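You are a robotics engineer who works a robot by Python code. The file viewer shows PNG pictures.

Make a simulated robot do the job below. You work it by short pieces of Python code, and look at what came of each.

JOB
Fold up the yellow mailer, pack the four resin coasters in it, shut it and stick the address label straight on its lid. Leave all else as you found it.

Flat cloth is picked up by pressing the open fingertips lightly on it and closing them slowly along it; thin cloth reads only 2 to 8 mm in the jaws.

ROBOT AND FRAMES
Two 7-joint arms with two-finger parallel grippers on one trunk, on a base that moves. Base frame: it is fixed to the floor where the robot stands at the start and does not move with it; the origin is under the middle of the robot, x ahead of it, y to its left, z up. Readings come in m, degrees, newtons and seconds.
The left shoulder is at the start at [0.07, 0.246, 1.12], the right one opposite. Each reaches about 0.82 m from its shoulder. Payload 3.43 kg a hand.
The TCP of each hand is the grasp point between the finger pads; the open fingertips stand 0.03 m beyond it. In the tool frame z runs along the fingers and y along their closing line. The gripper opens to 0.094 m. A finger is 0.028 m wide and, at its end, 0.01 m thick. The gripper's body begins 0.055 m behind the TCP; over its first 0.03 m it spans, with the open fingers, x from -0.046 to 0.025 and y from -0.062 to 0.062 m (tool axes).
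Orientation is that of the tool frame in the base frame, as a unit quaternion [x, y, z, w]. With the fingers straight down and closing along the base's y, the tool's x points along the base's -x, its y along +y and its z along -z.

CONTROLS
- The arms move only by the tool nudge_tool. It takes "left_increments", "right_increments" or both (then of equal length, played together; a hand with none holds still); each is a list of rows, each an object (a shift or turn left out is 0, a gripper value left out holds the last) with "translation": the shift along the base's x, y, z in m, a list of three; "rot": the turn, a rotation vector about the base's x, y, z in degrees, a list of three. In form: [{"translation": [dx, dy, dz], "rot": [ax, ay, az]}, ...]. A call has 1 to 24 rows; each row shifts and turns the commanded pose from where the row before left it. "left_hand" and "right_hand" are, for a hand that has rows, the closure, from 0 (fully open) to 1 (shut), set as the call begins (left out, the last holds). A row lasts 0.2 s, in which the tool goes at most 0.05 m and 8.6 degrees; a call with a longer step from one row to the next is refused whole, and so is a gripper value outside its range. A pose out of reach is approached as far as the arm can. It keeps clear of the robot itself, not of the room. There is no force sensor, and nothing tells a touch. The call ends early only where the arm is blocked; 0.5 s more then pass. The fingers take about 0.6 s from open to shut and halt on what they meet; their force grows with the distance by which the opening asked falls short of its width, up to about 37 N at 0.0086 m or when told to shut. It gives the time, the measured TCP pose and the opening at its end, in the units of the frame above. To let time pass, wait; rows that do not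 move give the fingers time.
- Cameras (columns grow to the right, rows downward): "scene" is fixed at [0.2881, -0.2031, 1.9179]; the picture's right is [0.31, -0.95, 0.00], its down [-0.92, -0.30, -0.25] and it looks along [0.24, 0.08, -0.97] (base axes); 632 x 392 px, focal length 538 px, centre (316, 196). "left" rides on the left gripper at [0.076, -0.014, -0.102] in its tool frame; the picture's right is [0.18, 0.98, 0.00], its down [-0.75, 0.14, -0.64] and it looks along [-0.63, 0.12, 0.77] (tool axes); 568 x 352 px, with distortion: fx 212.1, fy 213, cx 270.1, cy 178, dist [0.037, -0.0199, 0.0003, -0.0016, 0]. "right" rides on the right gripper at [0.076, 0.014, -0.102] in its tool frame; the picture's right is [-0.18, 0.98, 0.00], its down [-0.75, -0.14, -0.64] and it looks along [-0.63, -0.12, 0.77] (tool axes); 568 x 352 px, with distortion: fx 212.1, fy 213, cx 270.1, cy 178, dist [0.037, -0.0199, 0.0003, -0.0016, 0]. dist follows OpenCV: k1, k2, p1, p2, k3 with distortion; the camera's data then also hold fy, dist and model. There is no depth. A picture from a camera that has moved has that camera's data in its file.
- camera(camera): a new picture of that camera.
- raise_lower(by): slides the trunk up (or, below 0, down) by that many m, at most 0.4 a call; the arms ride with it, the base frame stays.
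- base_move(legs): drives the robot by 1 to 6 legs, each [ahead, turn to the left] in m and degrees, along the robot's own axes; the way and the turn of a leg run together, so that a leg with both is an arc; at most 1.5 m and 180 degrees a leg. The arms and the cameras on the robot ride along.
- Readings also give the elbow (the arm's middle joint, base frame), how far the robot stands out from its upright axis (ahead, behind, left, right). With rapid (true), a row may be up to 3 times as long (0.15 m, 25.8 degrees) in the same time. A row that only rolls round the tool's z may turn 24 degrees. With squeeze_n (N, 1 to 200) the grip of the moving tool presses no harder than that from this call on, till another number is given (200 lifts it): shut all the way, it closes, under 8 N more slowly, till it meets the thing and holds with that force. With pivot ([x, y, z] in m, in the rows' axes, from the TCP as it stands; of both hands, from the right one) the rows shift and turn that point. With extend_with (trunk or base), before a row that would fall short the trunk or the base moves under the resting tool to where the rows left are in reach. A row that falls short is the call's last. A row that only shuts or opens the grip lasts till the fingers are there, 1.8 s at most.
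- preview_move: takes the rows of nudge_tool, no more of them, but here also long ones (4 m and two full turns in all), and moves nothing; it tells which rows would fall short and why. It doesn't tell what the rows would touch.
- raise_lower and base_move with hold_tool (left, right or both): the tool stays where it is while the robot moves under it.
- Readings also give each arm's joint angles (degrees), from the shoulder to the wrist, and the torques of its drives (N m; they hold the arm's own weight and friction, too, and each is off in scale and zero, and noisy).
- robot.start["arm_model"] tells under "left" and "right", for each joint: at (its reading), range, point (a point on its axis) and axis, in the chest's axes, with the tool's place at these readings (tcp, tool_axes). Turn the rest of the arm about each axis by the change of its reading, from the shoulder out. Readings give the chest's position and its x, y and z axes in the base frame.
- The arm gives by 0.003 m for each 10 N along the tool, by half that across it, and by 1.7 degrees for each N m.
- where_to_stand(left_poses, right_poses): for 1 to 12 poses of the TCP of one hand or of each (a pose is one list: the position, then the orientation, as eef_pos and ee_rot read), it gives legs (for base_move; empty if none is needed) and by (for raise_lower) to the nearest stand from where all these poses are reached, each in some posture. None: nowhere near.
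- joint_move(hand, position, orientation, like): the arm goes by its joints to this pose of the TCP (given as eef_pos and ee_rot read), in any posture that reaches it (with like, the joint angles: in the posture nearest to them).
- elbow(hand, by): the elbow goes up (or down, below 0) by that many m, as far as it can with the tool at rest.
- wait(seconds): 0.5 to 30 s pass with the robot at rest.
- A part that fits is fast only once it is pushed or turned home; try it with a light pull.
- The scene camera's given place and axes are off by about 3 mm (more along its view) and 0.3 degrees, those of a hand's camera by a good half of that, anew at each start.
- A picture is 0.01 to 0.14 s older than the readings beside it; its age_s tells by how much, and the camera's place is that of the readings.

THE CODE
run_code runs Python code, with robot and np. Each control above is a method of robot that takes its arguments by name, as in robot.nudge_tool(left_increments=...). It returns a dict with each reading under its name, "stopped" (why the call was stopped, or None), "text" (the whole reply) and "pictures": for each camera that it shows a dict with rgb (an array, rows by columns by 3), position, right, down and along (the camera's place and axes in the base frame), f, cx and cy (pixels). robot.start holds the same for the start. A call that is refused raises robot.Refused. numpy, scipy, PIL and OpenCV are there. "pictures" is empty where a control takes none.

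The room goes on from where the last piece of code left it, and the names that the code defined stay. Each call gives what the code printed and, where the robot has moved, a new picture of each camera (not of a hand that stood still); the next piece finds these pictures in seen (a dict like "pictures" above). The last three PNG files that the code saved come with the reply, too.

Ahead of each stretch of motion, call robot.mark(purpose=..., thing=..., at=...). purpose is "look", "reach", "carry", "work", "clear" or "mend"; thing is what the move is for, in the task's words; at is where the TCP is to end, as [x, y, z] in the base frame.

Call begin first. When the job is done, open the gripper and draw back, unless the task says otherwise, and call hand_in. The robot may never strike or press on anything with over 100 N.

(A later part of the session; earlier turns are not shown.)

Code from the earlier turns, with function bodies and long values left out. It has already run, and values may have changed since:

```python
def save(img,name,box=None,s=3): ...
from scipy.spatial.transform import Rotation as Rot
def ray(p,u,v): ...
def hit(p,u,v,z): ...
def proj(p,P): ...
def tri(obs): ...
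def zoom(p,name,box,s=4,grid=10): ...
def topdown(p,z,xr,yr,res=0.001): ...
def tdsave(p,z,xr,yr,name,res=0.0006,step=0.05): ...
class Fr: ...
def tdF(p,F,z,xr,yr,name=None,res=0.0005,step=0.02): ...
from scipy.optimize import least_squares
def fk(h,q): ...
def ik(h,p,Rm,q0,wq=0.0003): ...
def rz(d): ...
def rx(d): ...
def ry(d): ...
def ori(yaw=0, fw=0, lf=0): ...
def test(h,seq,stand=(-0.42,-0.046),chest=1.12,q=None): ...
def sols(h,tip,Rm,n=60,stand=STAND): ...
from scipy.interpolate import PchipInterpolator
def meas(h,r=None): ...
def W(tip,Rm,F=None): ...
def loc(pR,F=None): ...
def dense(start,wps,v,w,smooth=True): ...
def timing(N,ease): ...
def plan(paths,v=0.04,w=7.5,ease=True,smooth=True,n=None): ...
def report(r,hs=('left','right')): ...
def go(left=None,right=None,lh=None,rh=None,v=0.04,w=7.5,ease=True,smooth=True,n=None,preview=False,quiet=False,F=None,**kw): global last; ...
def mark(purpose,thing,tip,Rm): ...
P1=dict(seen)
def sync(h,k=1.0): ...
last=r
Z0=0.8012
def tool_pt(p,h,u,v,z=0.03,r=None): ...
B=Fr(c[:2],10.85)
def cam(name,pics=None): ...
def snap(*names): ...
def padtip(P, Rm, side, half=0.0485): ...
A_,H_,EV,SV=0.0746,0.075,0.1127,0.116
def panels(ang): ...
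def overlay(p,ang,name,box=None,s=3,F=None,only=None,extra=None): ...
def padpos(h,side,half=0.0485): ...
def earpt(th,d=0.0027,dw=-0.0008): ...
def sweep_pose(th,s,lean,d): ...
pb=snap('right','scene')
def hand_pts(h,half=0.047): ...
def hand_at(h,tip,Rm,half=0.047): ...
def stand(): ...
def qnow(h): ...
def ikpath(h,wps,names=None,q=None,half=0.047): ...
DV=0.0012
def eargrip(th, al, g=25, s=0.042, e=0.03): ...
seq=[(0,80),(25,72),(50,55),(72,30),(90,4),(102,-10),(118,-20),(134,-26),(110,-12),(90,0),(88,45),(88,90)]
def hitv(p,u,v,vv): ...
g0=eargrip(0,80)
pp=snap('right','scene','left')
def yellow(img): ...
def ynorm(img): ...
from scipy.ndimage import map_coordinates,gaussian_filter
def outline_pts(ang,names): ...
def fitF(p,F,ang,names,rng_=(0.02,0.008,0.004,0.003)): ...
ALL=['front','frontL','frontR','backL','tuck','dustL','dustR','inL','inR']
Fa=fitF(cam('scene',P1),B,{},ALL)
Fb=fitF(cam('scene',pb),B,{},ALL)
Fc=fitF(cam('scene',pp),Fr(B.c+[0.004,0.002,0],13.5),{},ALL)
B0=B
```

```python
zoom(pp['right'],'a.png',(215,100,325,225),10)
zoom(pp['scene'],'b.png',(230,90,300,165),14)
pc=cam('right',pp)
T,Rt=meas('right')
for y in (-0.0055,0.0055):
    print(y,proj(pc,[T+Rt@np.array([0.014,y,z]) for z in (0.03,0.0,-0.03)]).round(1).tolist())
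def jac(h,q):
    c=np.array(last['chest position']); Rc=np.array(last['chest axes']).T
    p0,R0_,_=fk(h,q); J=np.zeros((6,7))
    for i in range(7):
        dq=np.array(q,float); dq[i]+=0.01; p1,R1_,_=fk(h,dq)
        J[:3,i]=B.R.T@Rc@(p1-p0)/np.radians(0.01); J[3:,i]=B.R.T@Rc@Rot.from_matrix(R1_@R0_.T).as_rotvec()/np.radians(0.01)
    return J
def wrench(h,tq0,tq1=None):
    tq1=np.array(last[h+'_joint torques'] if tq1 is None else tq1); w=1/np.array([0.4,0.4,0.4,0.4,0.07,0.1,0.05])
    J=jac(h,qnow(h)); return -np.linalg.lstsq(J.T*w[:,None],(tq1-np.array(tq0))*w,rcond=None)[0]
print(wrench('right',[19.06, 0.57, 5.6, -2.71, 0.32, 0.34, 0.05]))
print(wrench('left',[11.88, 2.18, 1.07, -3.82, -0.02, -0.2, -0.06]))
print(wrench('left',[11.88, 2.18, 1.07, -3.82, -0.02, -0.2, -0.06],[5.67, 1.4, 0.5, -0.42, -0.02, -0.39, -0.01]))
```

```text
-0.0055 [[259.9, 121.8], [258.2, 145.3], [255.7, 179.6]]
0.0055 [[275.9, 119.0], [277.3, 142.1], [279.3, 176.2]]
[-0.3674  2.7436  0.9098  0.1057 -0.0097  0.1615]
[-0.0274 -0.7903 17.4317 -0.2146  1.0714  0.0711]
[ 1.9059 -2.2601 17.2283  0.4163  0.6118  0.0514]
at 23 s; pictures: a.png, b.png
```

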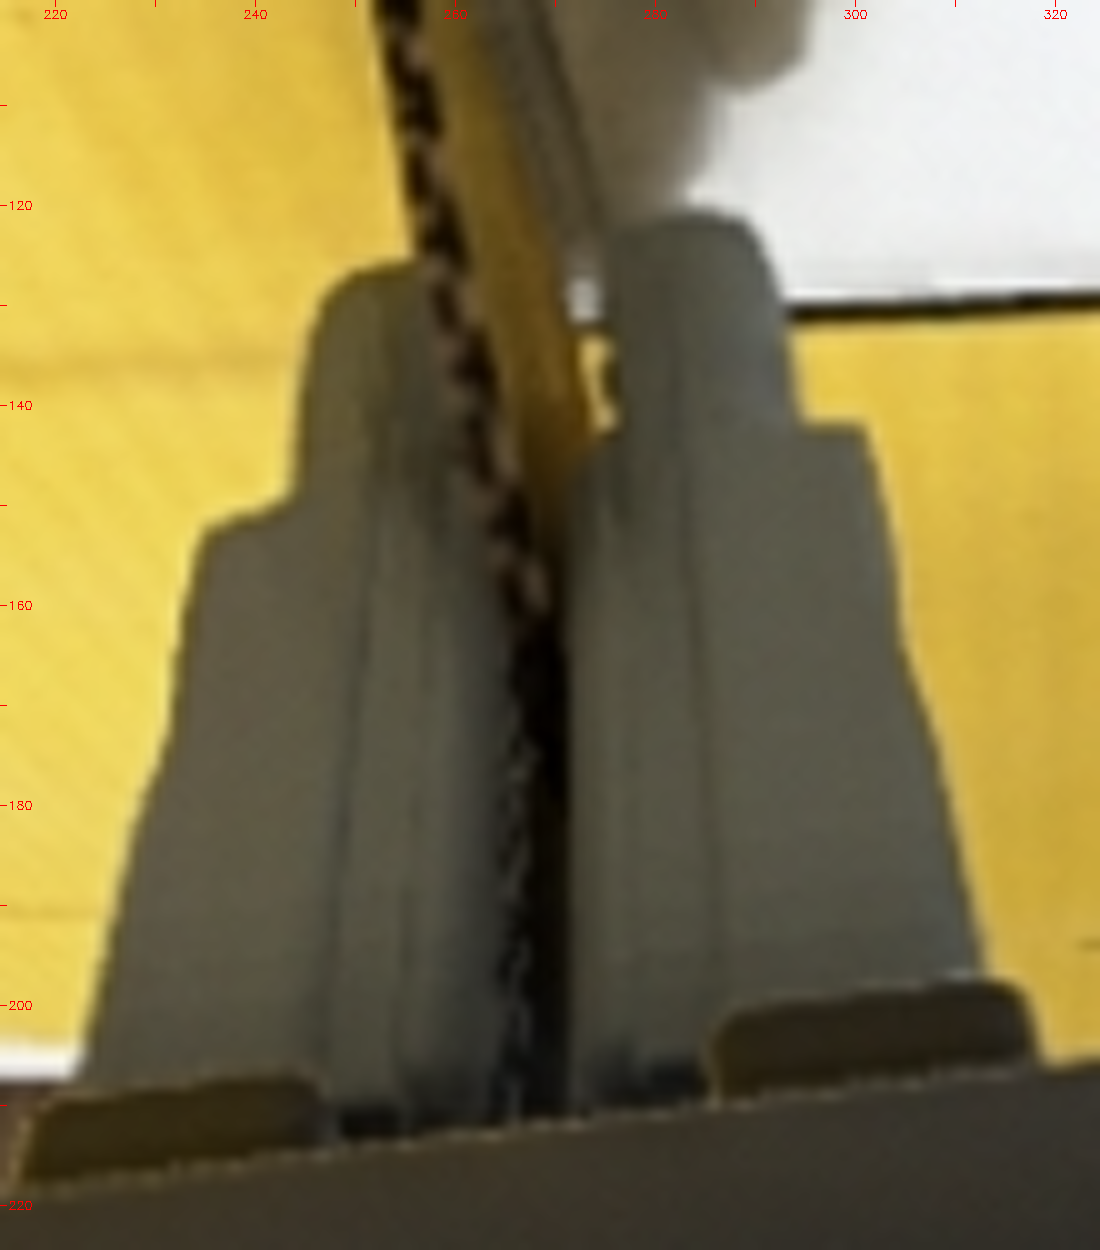

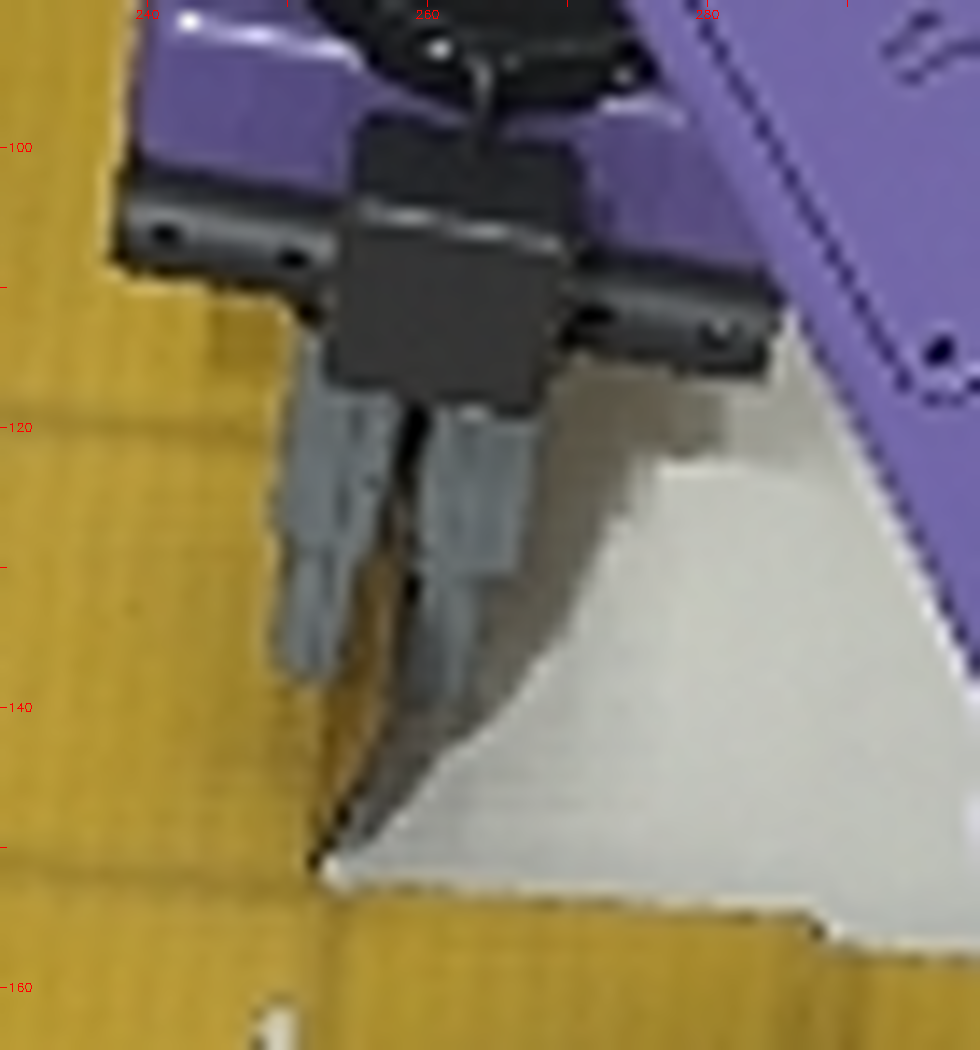

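```python
B=Fr(Fc.w([-0.0012,-0.0015,0])[:2],13.6); DV=0.0
mark('mend','yellow mailer back ear',*eargrip(0,80))
r=go(right=[eargrip(0,80)],v=0.004,ease=False)
print(wrench('right',[19.06, 0.57, 5.6, -2.71, 0.32, 0.34, 0.05]))
pp=snap('right','scene')
Fd=fitF(cam('scene',pp),B,{},ALL); print(B.l(Fd.c))
overlay(cam('right',pp),{'backR':80},'c.png',(190,40,340,220),6,only=['backR','base','back'])
```

```text
right tip [ 115.2 -115.8   32.5] meas-cmd [-1.4  2.1  2. ] rot [ 0.3 -0.1  0.5] open 0.0066 q [ 90.   0.  62.  32.  95. 115. -17.] tq [18.52, 1.11, 2.82, -4.9, -0.67, -1.13, 0.25]
[-25.9238  -4.732    8.5111   1.0184  -3.3756  -0.8556]
fit n 176 rms 0.61 c [0.5206 0.1426] deg 14.85 grow -0.6
[0.0061 0.0009 0.    ]
at 24 s; pictures: scene, right, c.png
```

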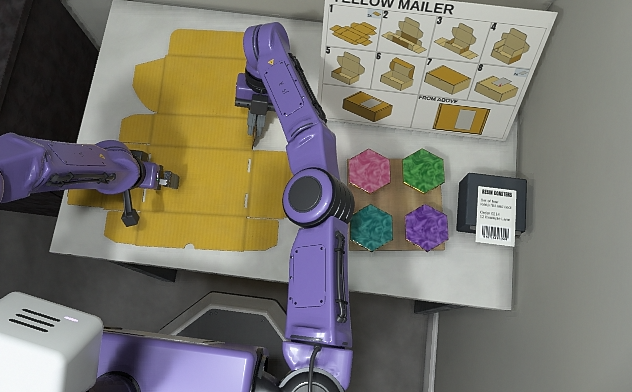

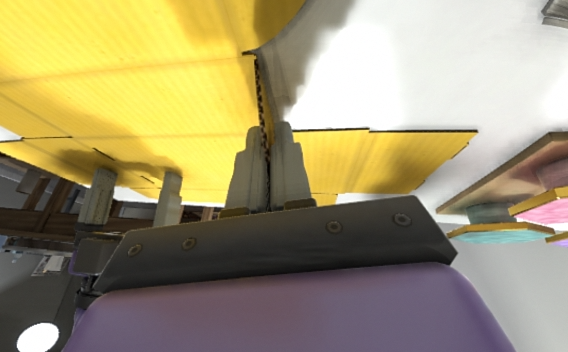

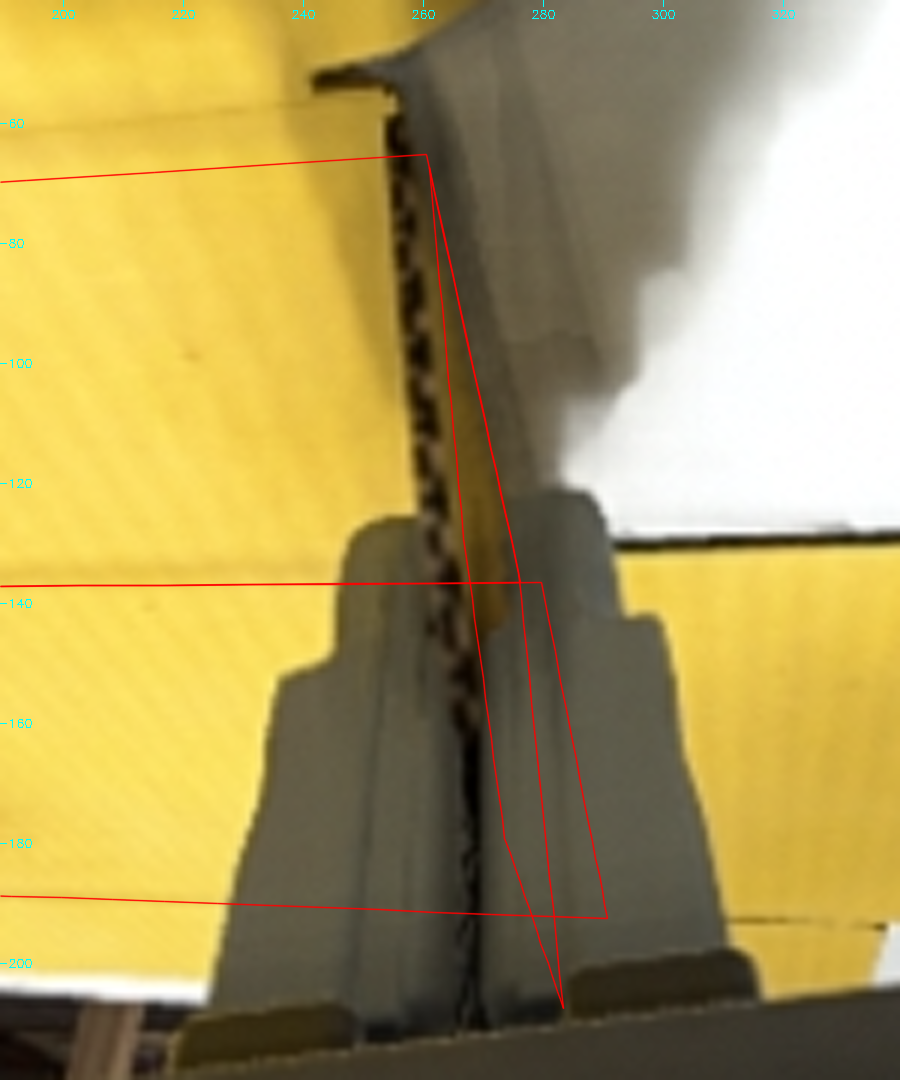

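```python
def fitpts(p,F,ang,pairs,z=0.002):
    def f(x):
        F2=Fr(x[:2],x[2]); return np.concatenate([(proj(p,F2.w(list(q[:2])+[q[2] if len(q)>2 else z])+[0,0,Z0])[0]-uv) for q,uv in pairs]+[[(x[2]-F.deg)*3]])
    s=least_squares(f,[F.c[0],F.c[1],F.deg],x_scale=[0.001,0.001,0.3]); print('res',s.fun.round(1)); return Fr(s.x[:2],s.x[2])
B=Fr(Fd.w([-0.0012,-0.0015,0])[:2],14.9)
overlay(cam('right',pp),{'backR':80},'a.png',(100,0,500,230),3.6)
report(last)
```

```text
left tip [-4.9 94.8  4.7] meas-cmd [-1.4 -1.2  6.9] rot [-0.2 -0.5  0.8] open 0.0939 q [142.  -9.  14. 122. -25. -12.  48.] tq [5.89, 0.61, 0.93, 0.96, -0.21, -0.94, -0.23]
right tip [ 107.7 -117.6   32.5] meas-cmd [-1.3  2.2  2. ] rot [ 0.3 -0.1  0.5] open 0.0066 q [ 90.   0.  62.  32.  95. 115. -17.] tq [18.52, 1.11, 2.82, -4.9, -0.67, -1.13, 0.25]
at 24 s; pictures: a.png
```

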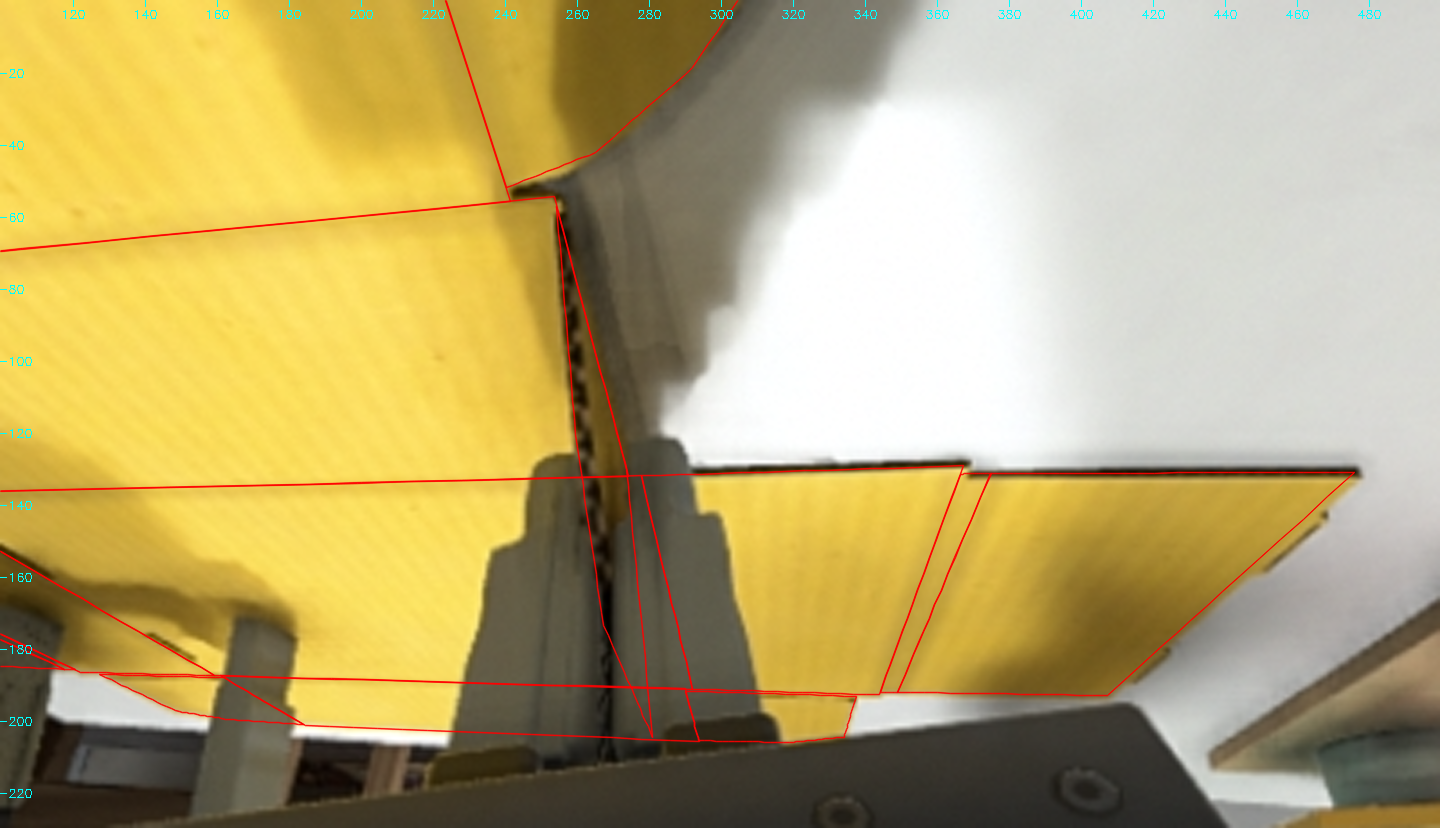

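```python
def curve(keys,k=4):
    keys=np.array(keys,float); s=np.r_[0,np.cumsum(np.linalg.norm(np.diff(keys,axis=0),axis=1))]
    return PchipInterpolator(s,keys)(np.linspace(0,s[-1],max(2,int(s[-1]/k)+1)))
EG=lambda th,al:eargrip(th,al,s=0.033,e=0.031)
wp=[EG(*a) for a in curve([(0,80),(25,72),(50,55)])[1:]]
go(right=wp,preview=True,w=6)
mark('work','yellow mailer back wall',*wp[-1])
r=go(right=wp,w=6,rh=1.0); report(r,['left'])
pp=snap('right','scene')
overlay(cam('scene',pp),{'back':50,'backR':55},'a.png',(50,0,340,270),4)
overlay(cam('right',pp),{'back':50,'backR':55},'b.png',None,2.5)
```

```text
11 rows; every row is in reach
right tip [  76.3 -131.9   42.6] meas-cmd [-0.  -1.4  0. ] rot [ 0.6  0.1 -0.9] open 0.0066 q [ 90.  50.  74. 107.  81.  44.  17.] tq [14.13, -0.92, 9.91, 1.2, -0.14, -0.44, -0.42]
left tip [-5.7 94.8  4.4] meas-cmd [-2.2 -1.2  6.6] rot [-0.   0.1 -0. ] open 0.0939 q [142.  -8.  14. 122. -26. -12.  47.] tq [6.0, 1.62, 0.3, -1.26, -0.09, -0.11, -0.07]
at 27 s; pictures: scene, right, a.png, b.png
```

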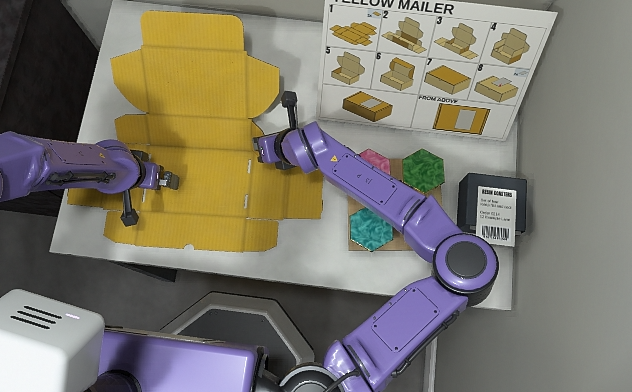

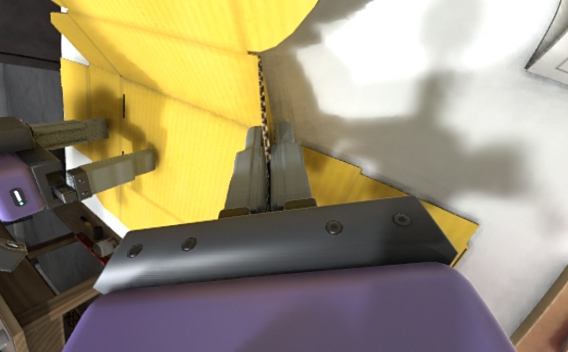

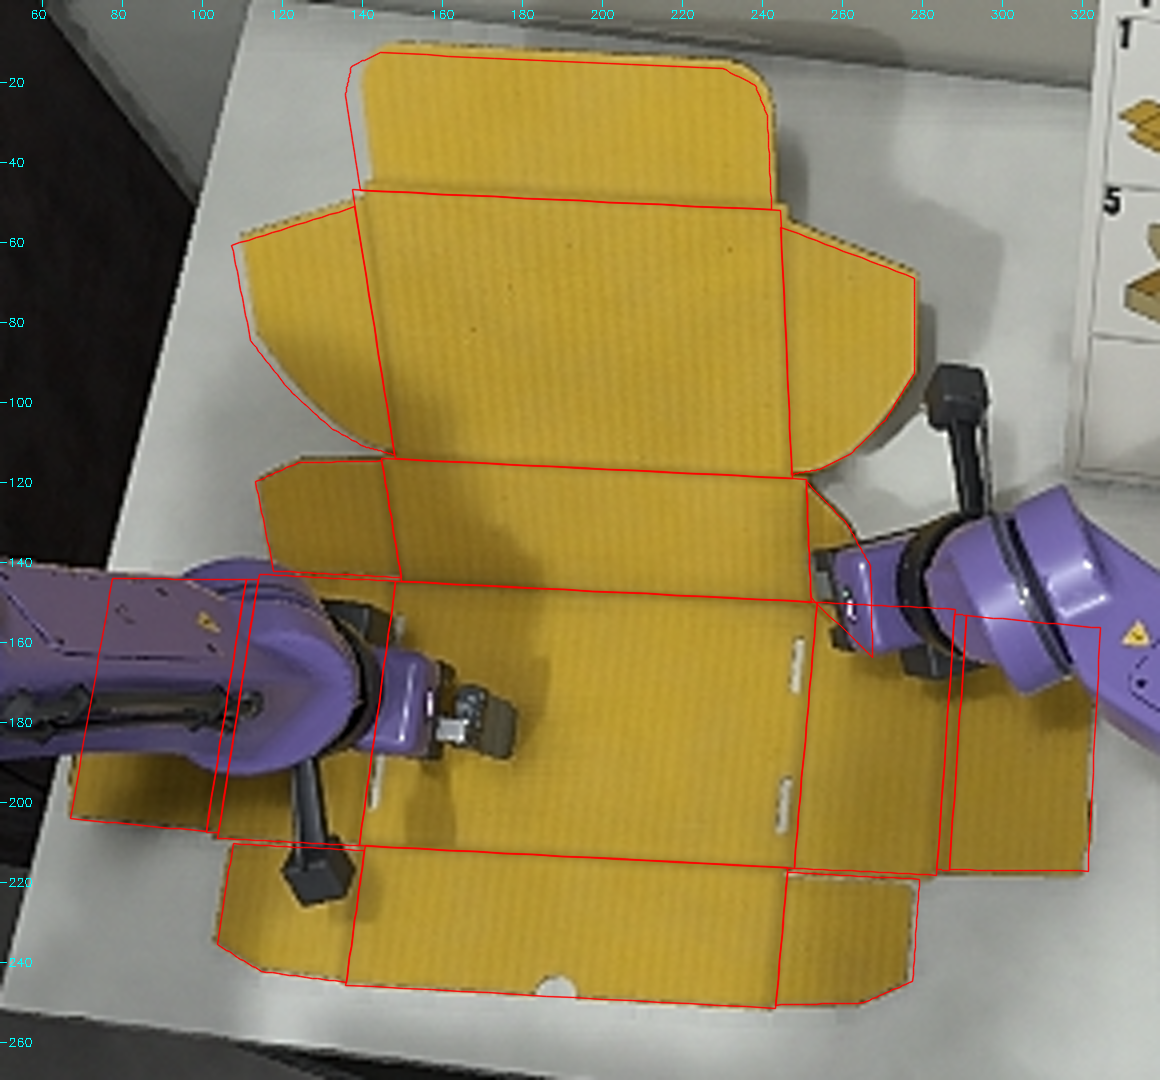

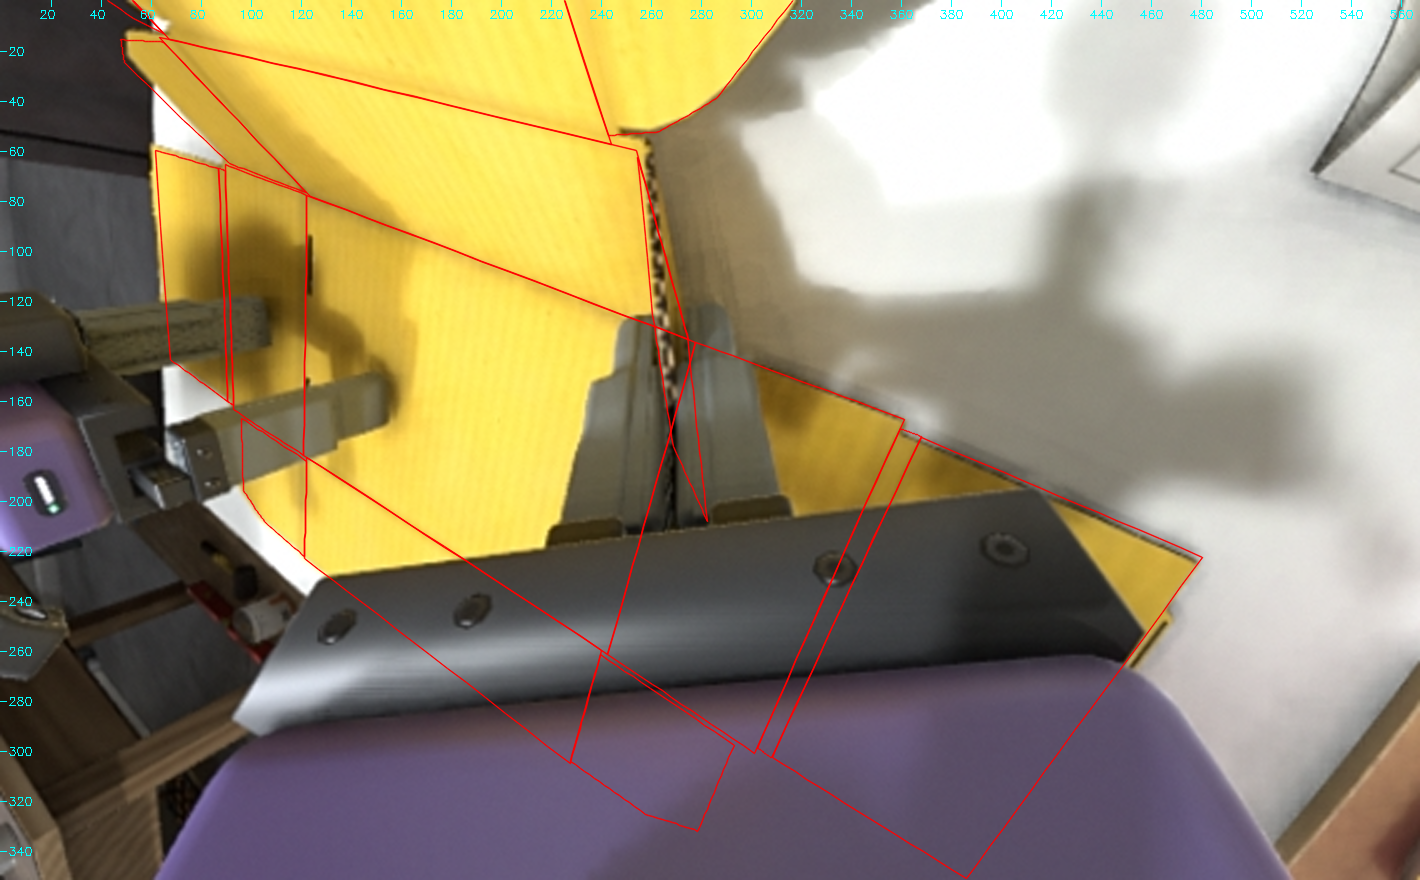

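```python
wp=[EG(*a) for a in curve([(50,55),(72,30),(90,4),(100,-8)])[1:]]
go(right=wp,preview=True,w=6)
mark('work','yellow mailer back wall',*wp[-1])
r=go(right=wp,w=6,rh=1.0,squeeze_n=32); report(r,['left'])
pp=snap('right','scene')
overlay(cam('scene',pp),{'back':100,'backR':-8},'a.png',(50,0,340,270),4)
overlay(cam('right',pp),{'back':100,'backR':-8},'b.png',None,2.5)
```

```text
15 rows; every row is in reach
right tip [  73.7 -144.5   34. ] meas-cmd [ 0.6 -1.1 -0.3] rot [0.4 0.3 0.1] open 0.0063 q [  62.   45.  100.   78.  121.   73. -124.] tq [16.2, 1.02, 8.89, 2.7, 0.79, 0.43, -0.1]
left tip [-5.5 95.2  4.7] meas-cmd [-2.  -0.8  6.9] rot [-0.2 -0.1  0.3] open 0.0939 q [142.  -8.  14. 122. -26. -12.  47.] tq [5.39, 1.21, 1.05, -1.3, -0.13, -0.21, -0.11]
at 31 s; pictures: scene, right, a.png, b.png
```

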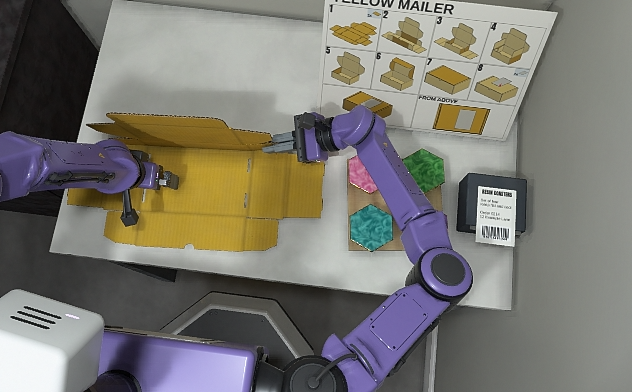

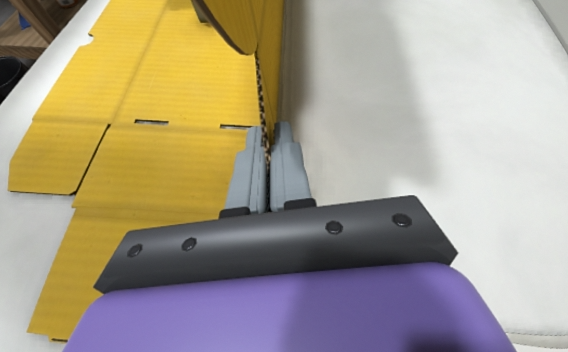

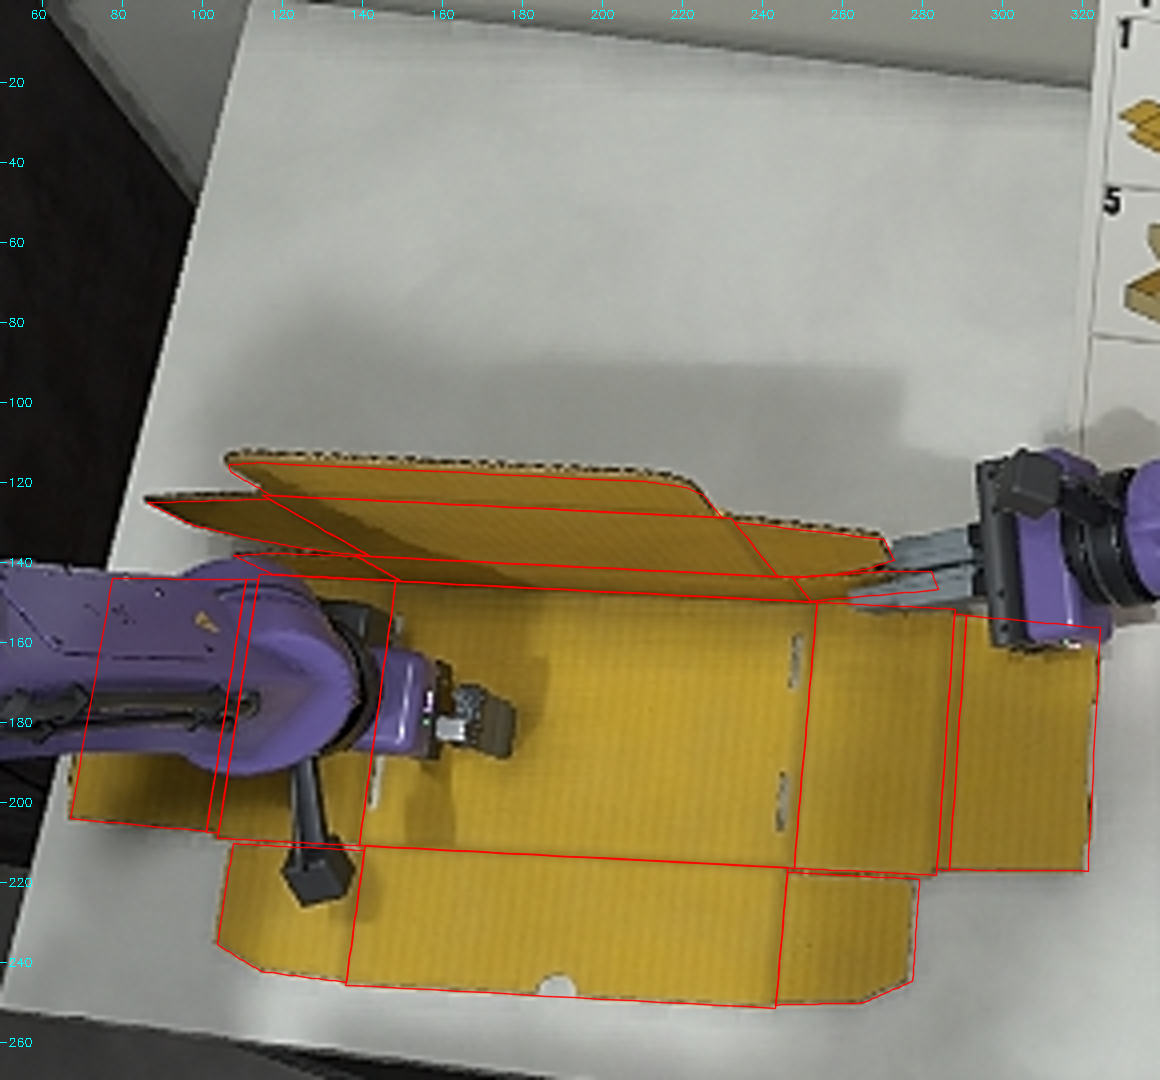

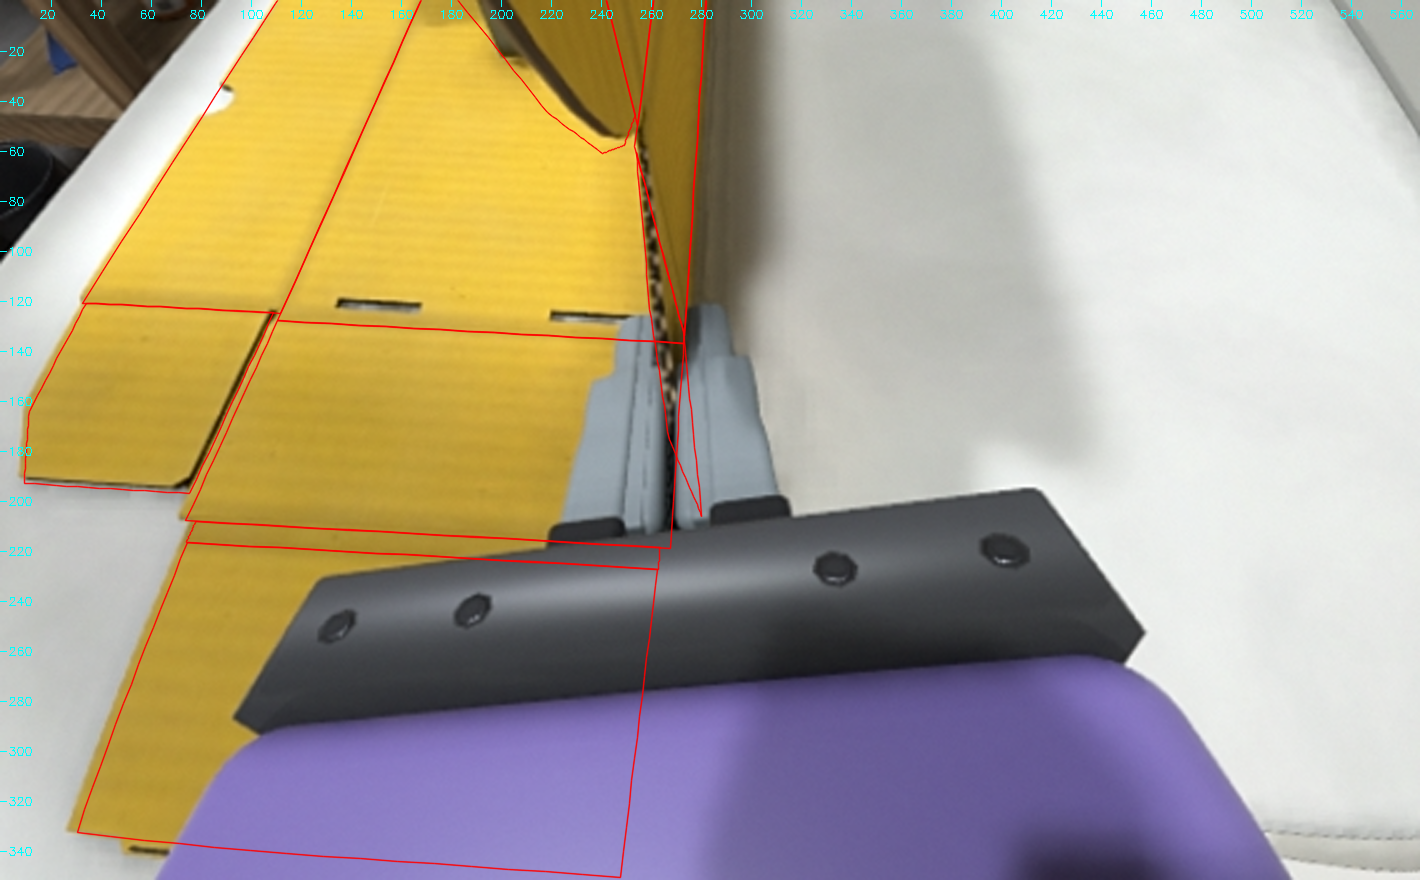

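```python
wp=[EG(*a) for a in curve([(100,-8),(116,-18),(130,-24)])[1:]]
mark('work','yellow mailer back wall',*wp[-1])
r=go(right=wp,w=6,rh=1.0,squeeze_n=200); report(r,['left'])
pp=snap('right','scene','left')
overlay(cam('scene',pp),{'back':130,'backR':-24,'lid':-38},'a.png',(50,60,340,270),4)
overlay(cam('right',pp),{'back':130,'backR':-24,'lid':-38},'b.png',None,2.5)
overlay(cam('left',pp),{'back':130,'backR':-24,'lid':-38},'c.png',None,2.5)
```

```text
right tip [  63.9 -143.    36.2] meas-cmd [ 0.8 -2.   1.8] rot [ 0.4  1.5 -0.1] open 0.0071 q [  64.   49.  100.   86.  112.   68. -143.] tq [14.8, 0.34, 8.42, 4.72, 0.42, 0.03, -0.73]
left tip [-5.5 95.3  4.2] meas-cmd [-2.  -0.7  6.4] rot [-0.2 -0.5 -0.4] open 0.0939 q [142.  -9.  14. 123. -26. -11.  47.] tq [7.09, 1.24, -0.06, -1.9, 0.12, 0.03, 0.26]
at 32 s; pictures: scene, right, a.png, b.png, c.png
```

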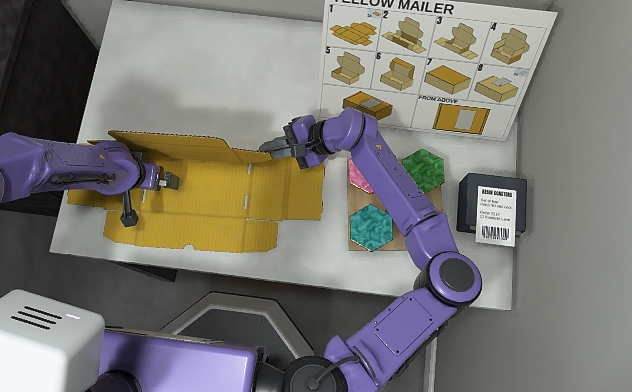

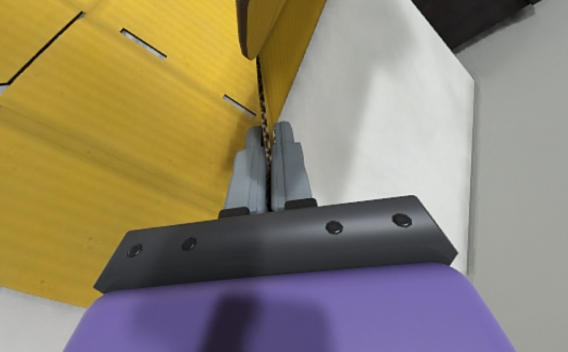

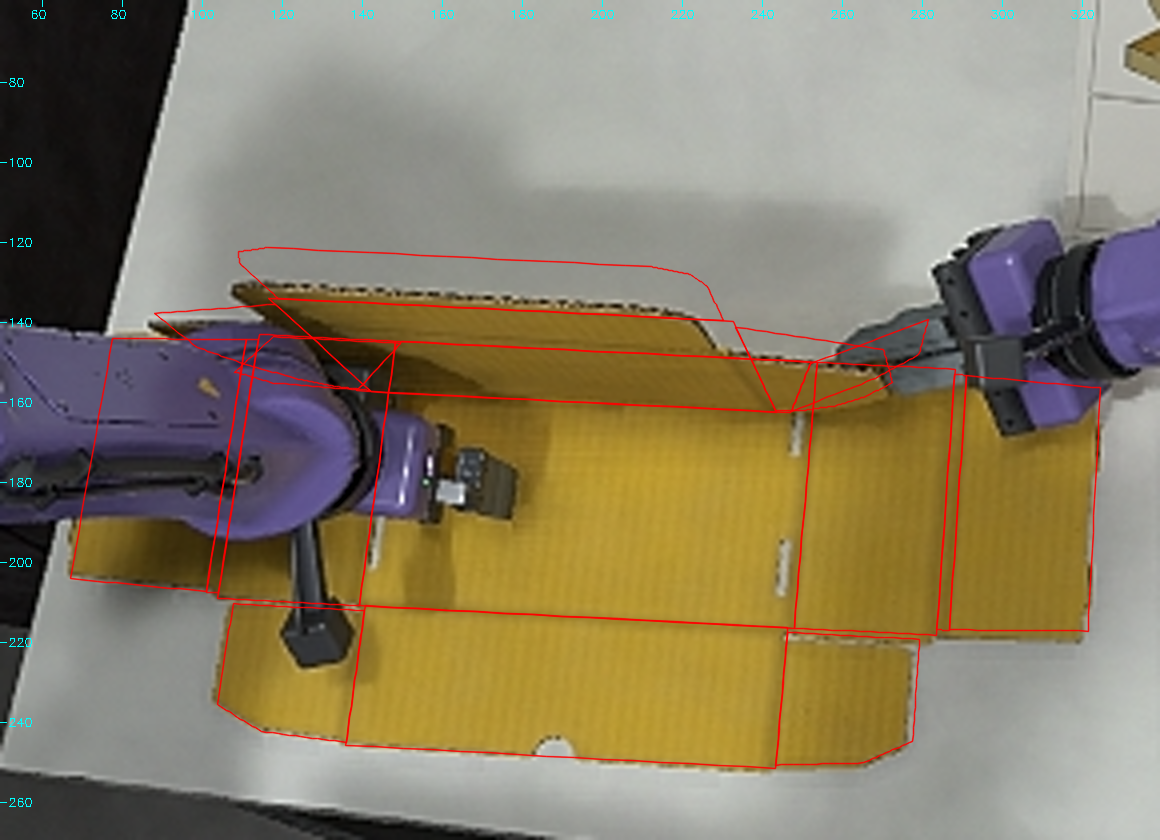

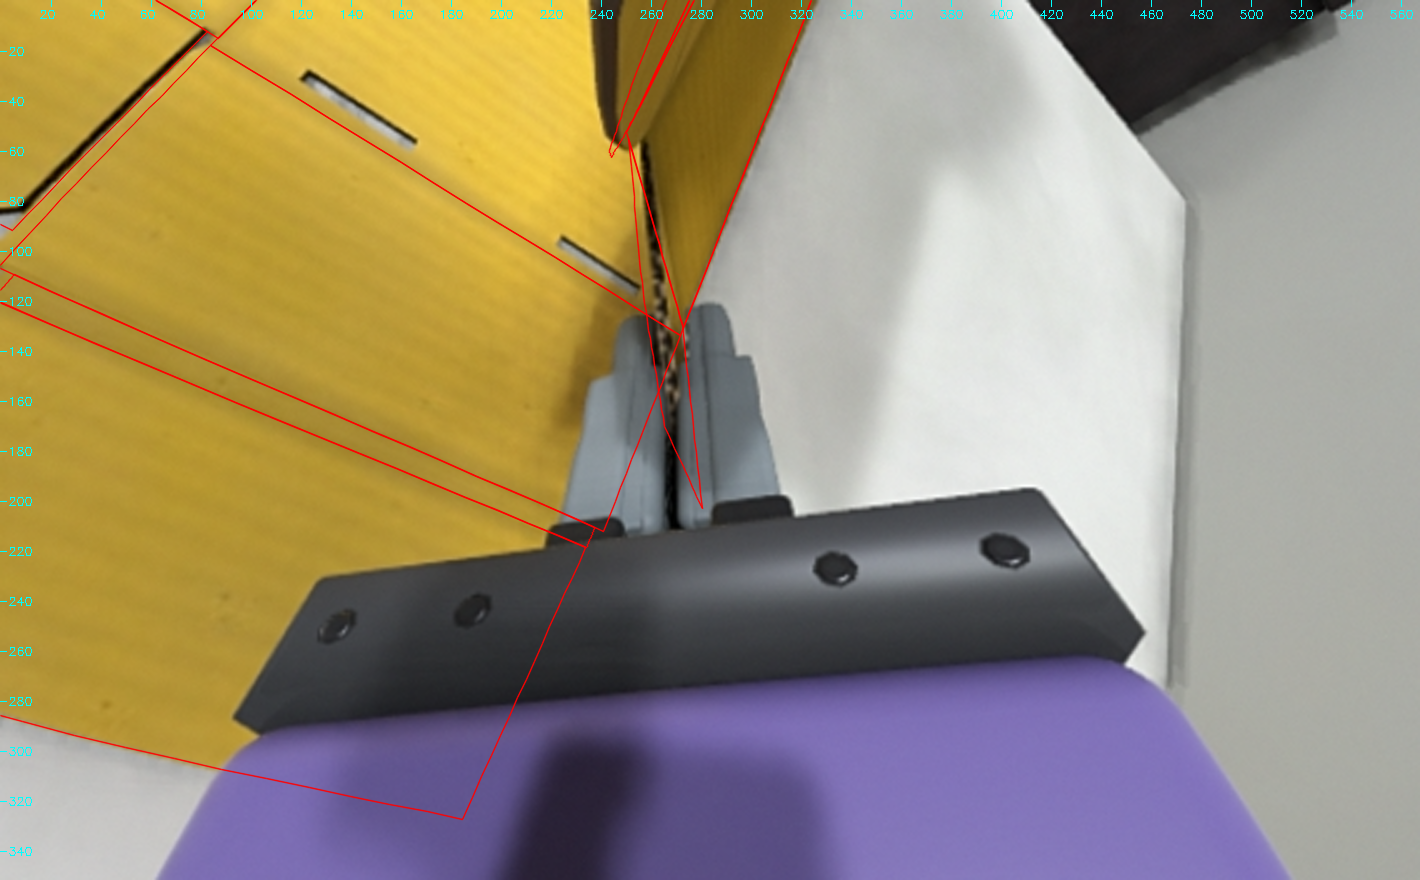

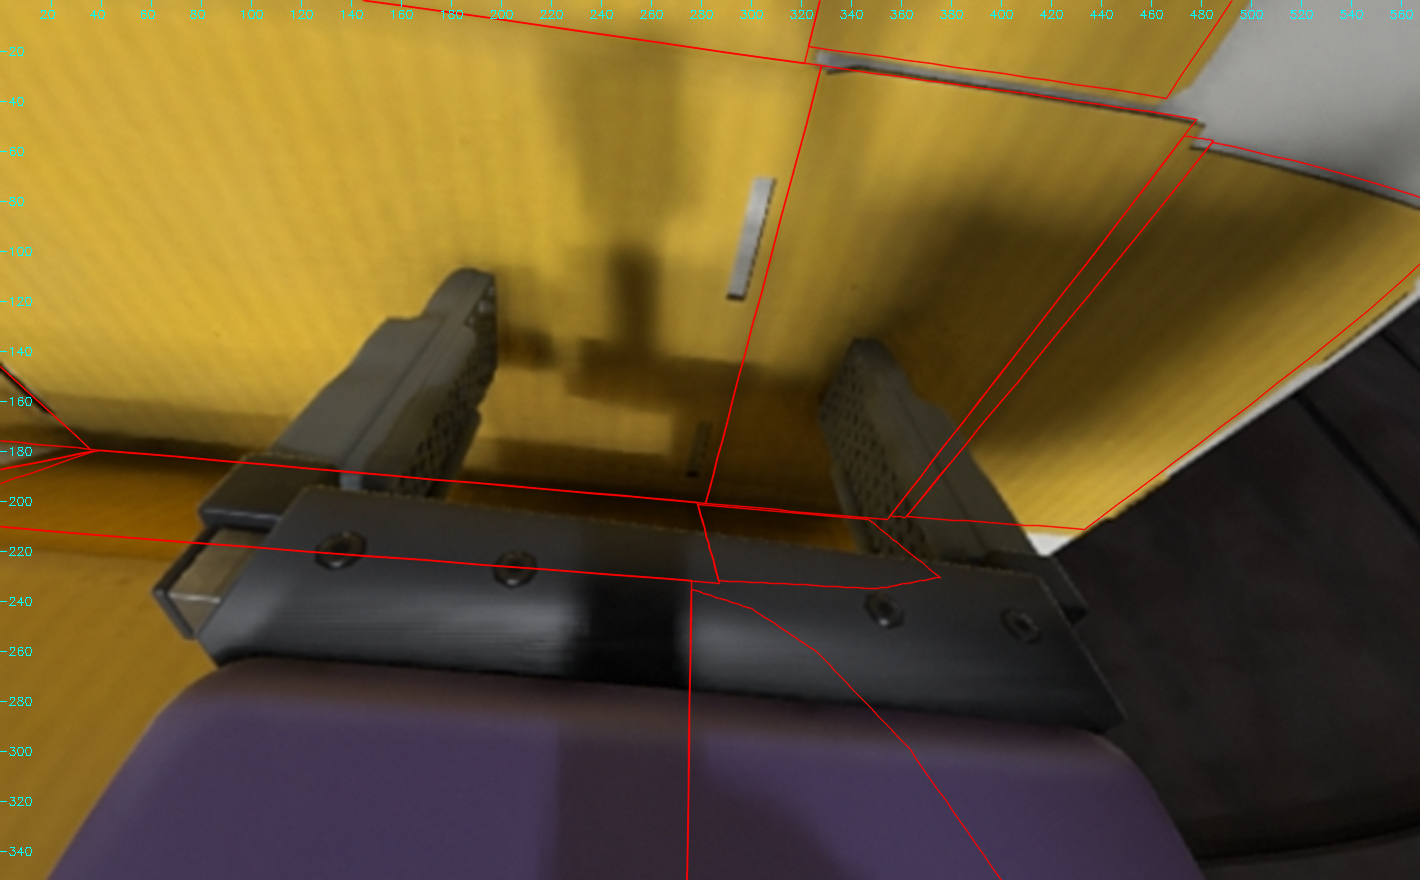

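```python
wp=[EG(*a) for a in curve([(130,-24),(110,-12),(95,0),(87,15)])[1:]]
mark('work','yellow mailer back wall',*wp[-1])
r=go(right=wp,w=7,quiet=True)
r=go(right=[wp[-1]],rh=0.6,n=1)
pp=snap('right','scene','left')
an={'back':87,'backR':15,'lid':-10}
overlay(cam('scene',pp),an,'a.png',(50,20,340,270),4)
overlay(cam('right',pp),an,'b.png',None,2.5)
```

```text
right tip [  67.3 -143.1   36.6] meas-cmd [-1.  -0.5  2.2] rot [0.2 0.  0.3] open 0.0376 q [ 58.  56. 100.  95. 126.  46. -90.] tq [13.39, 3.15, 8.79, 2.79, 0.5, 0.03, 0.07]
at 35 s; pictures: scene, right, a.png, b.png
```

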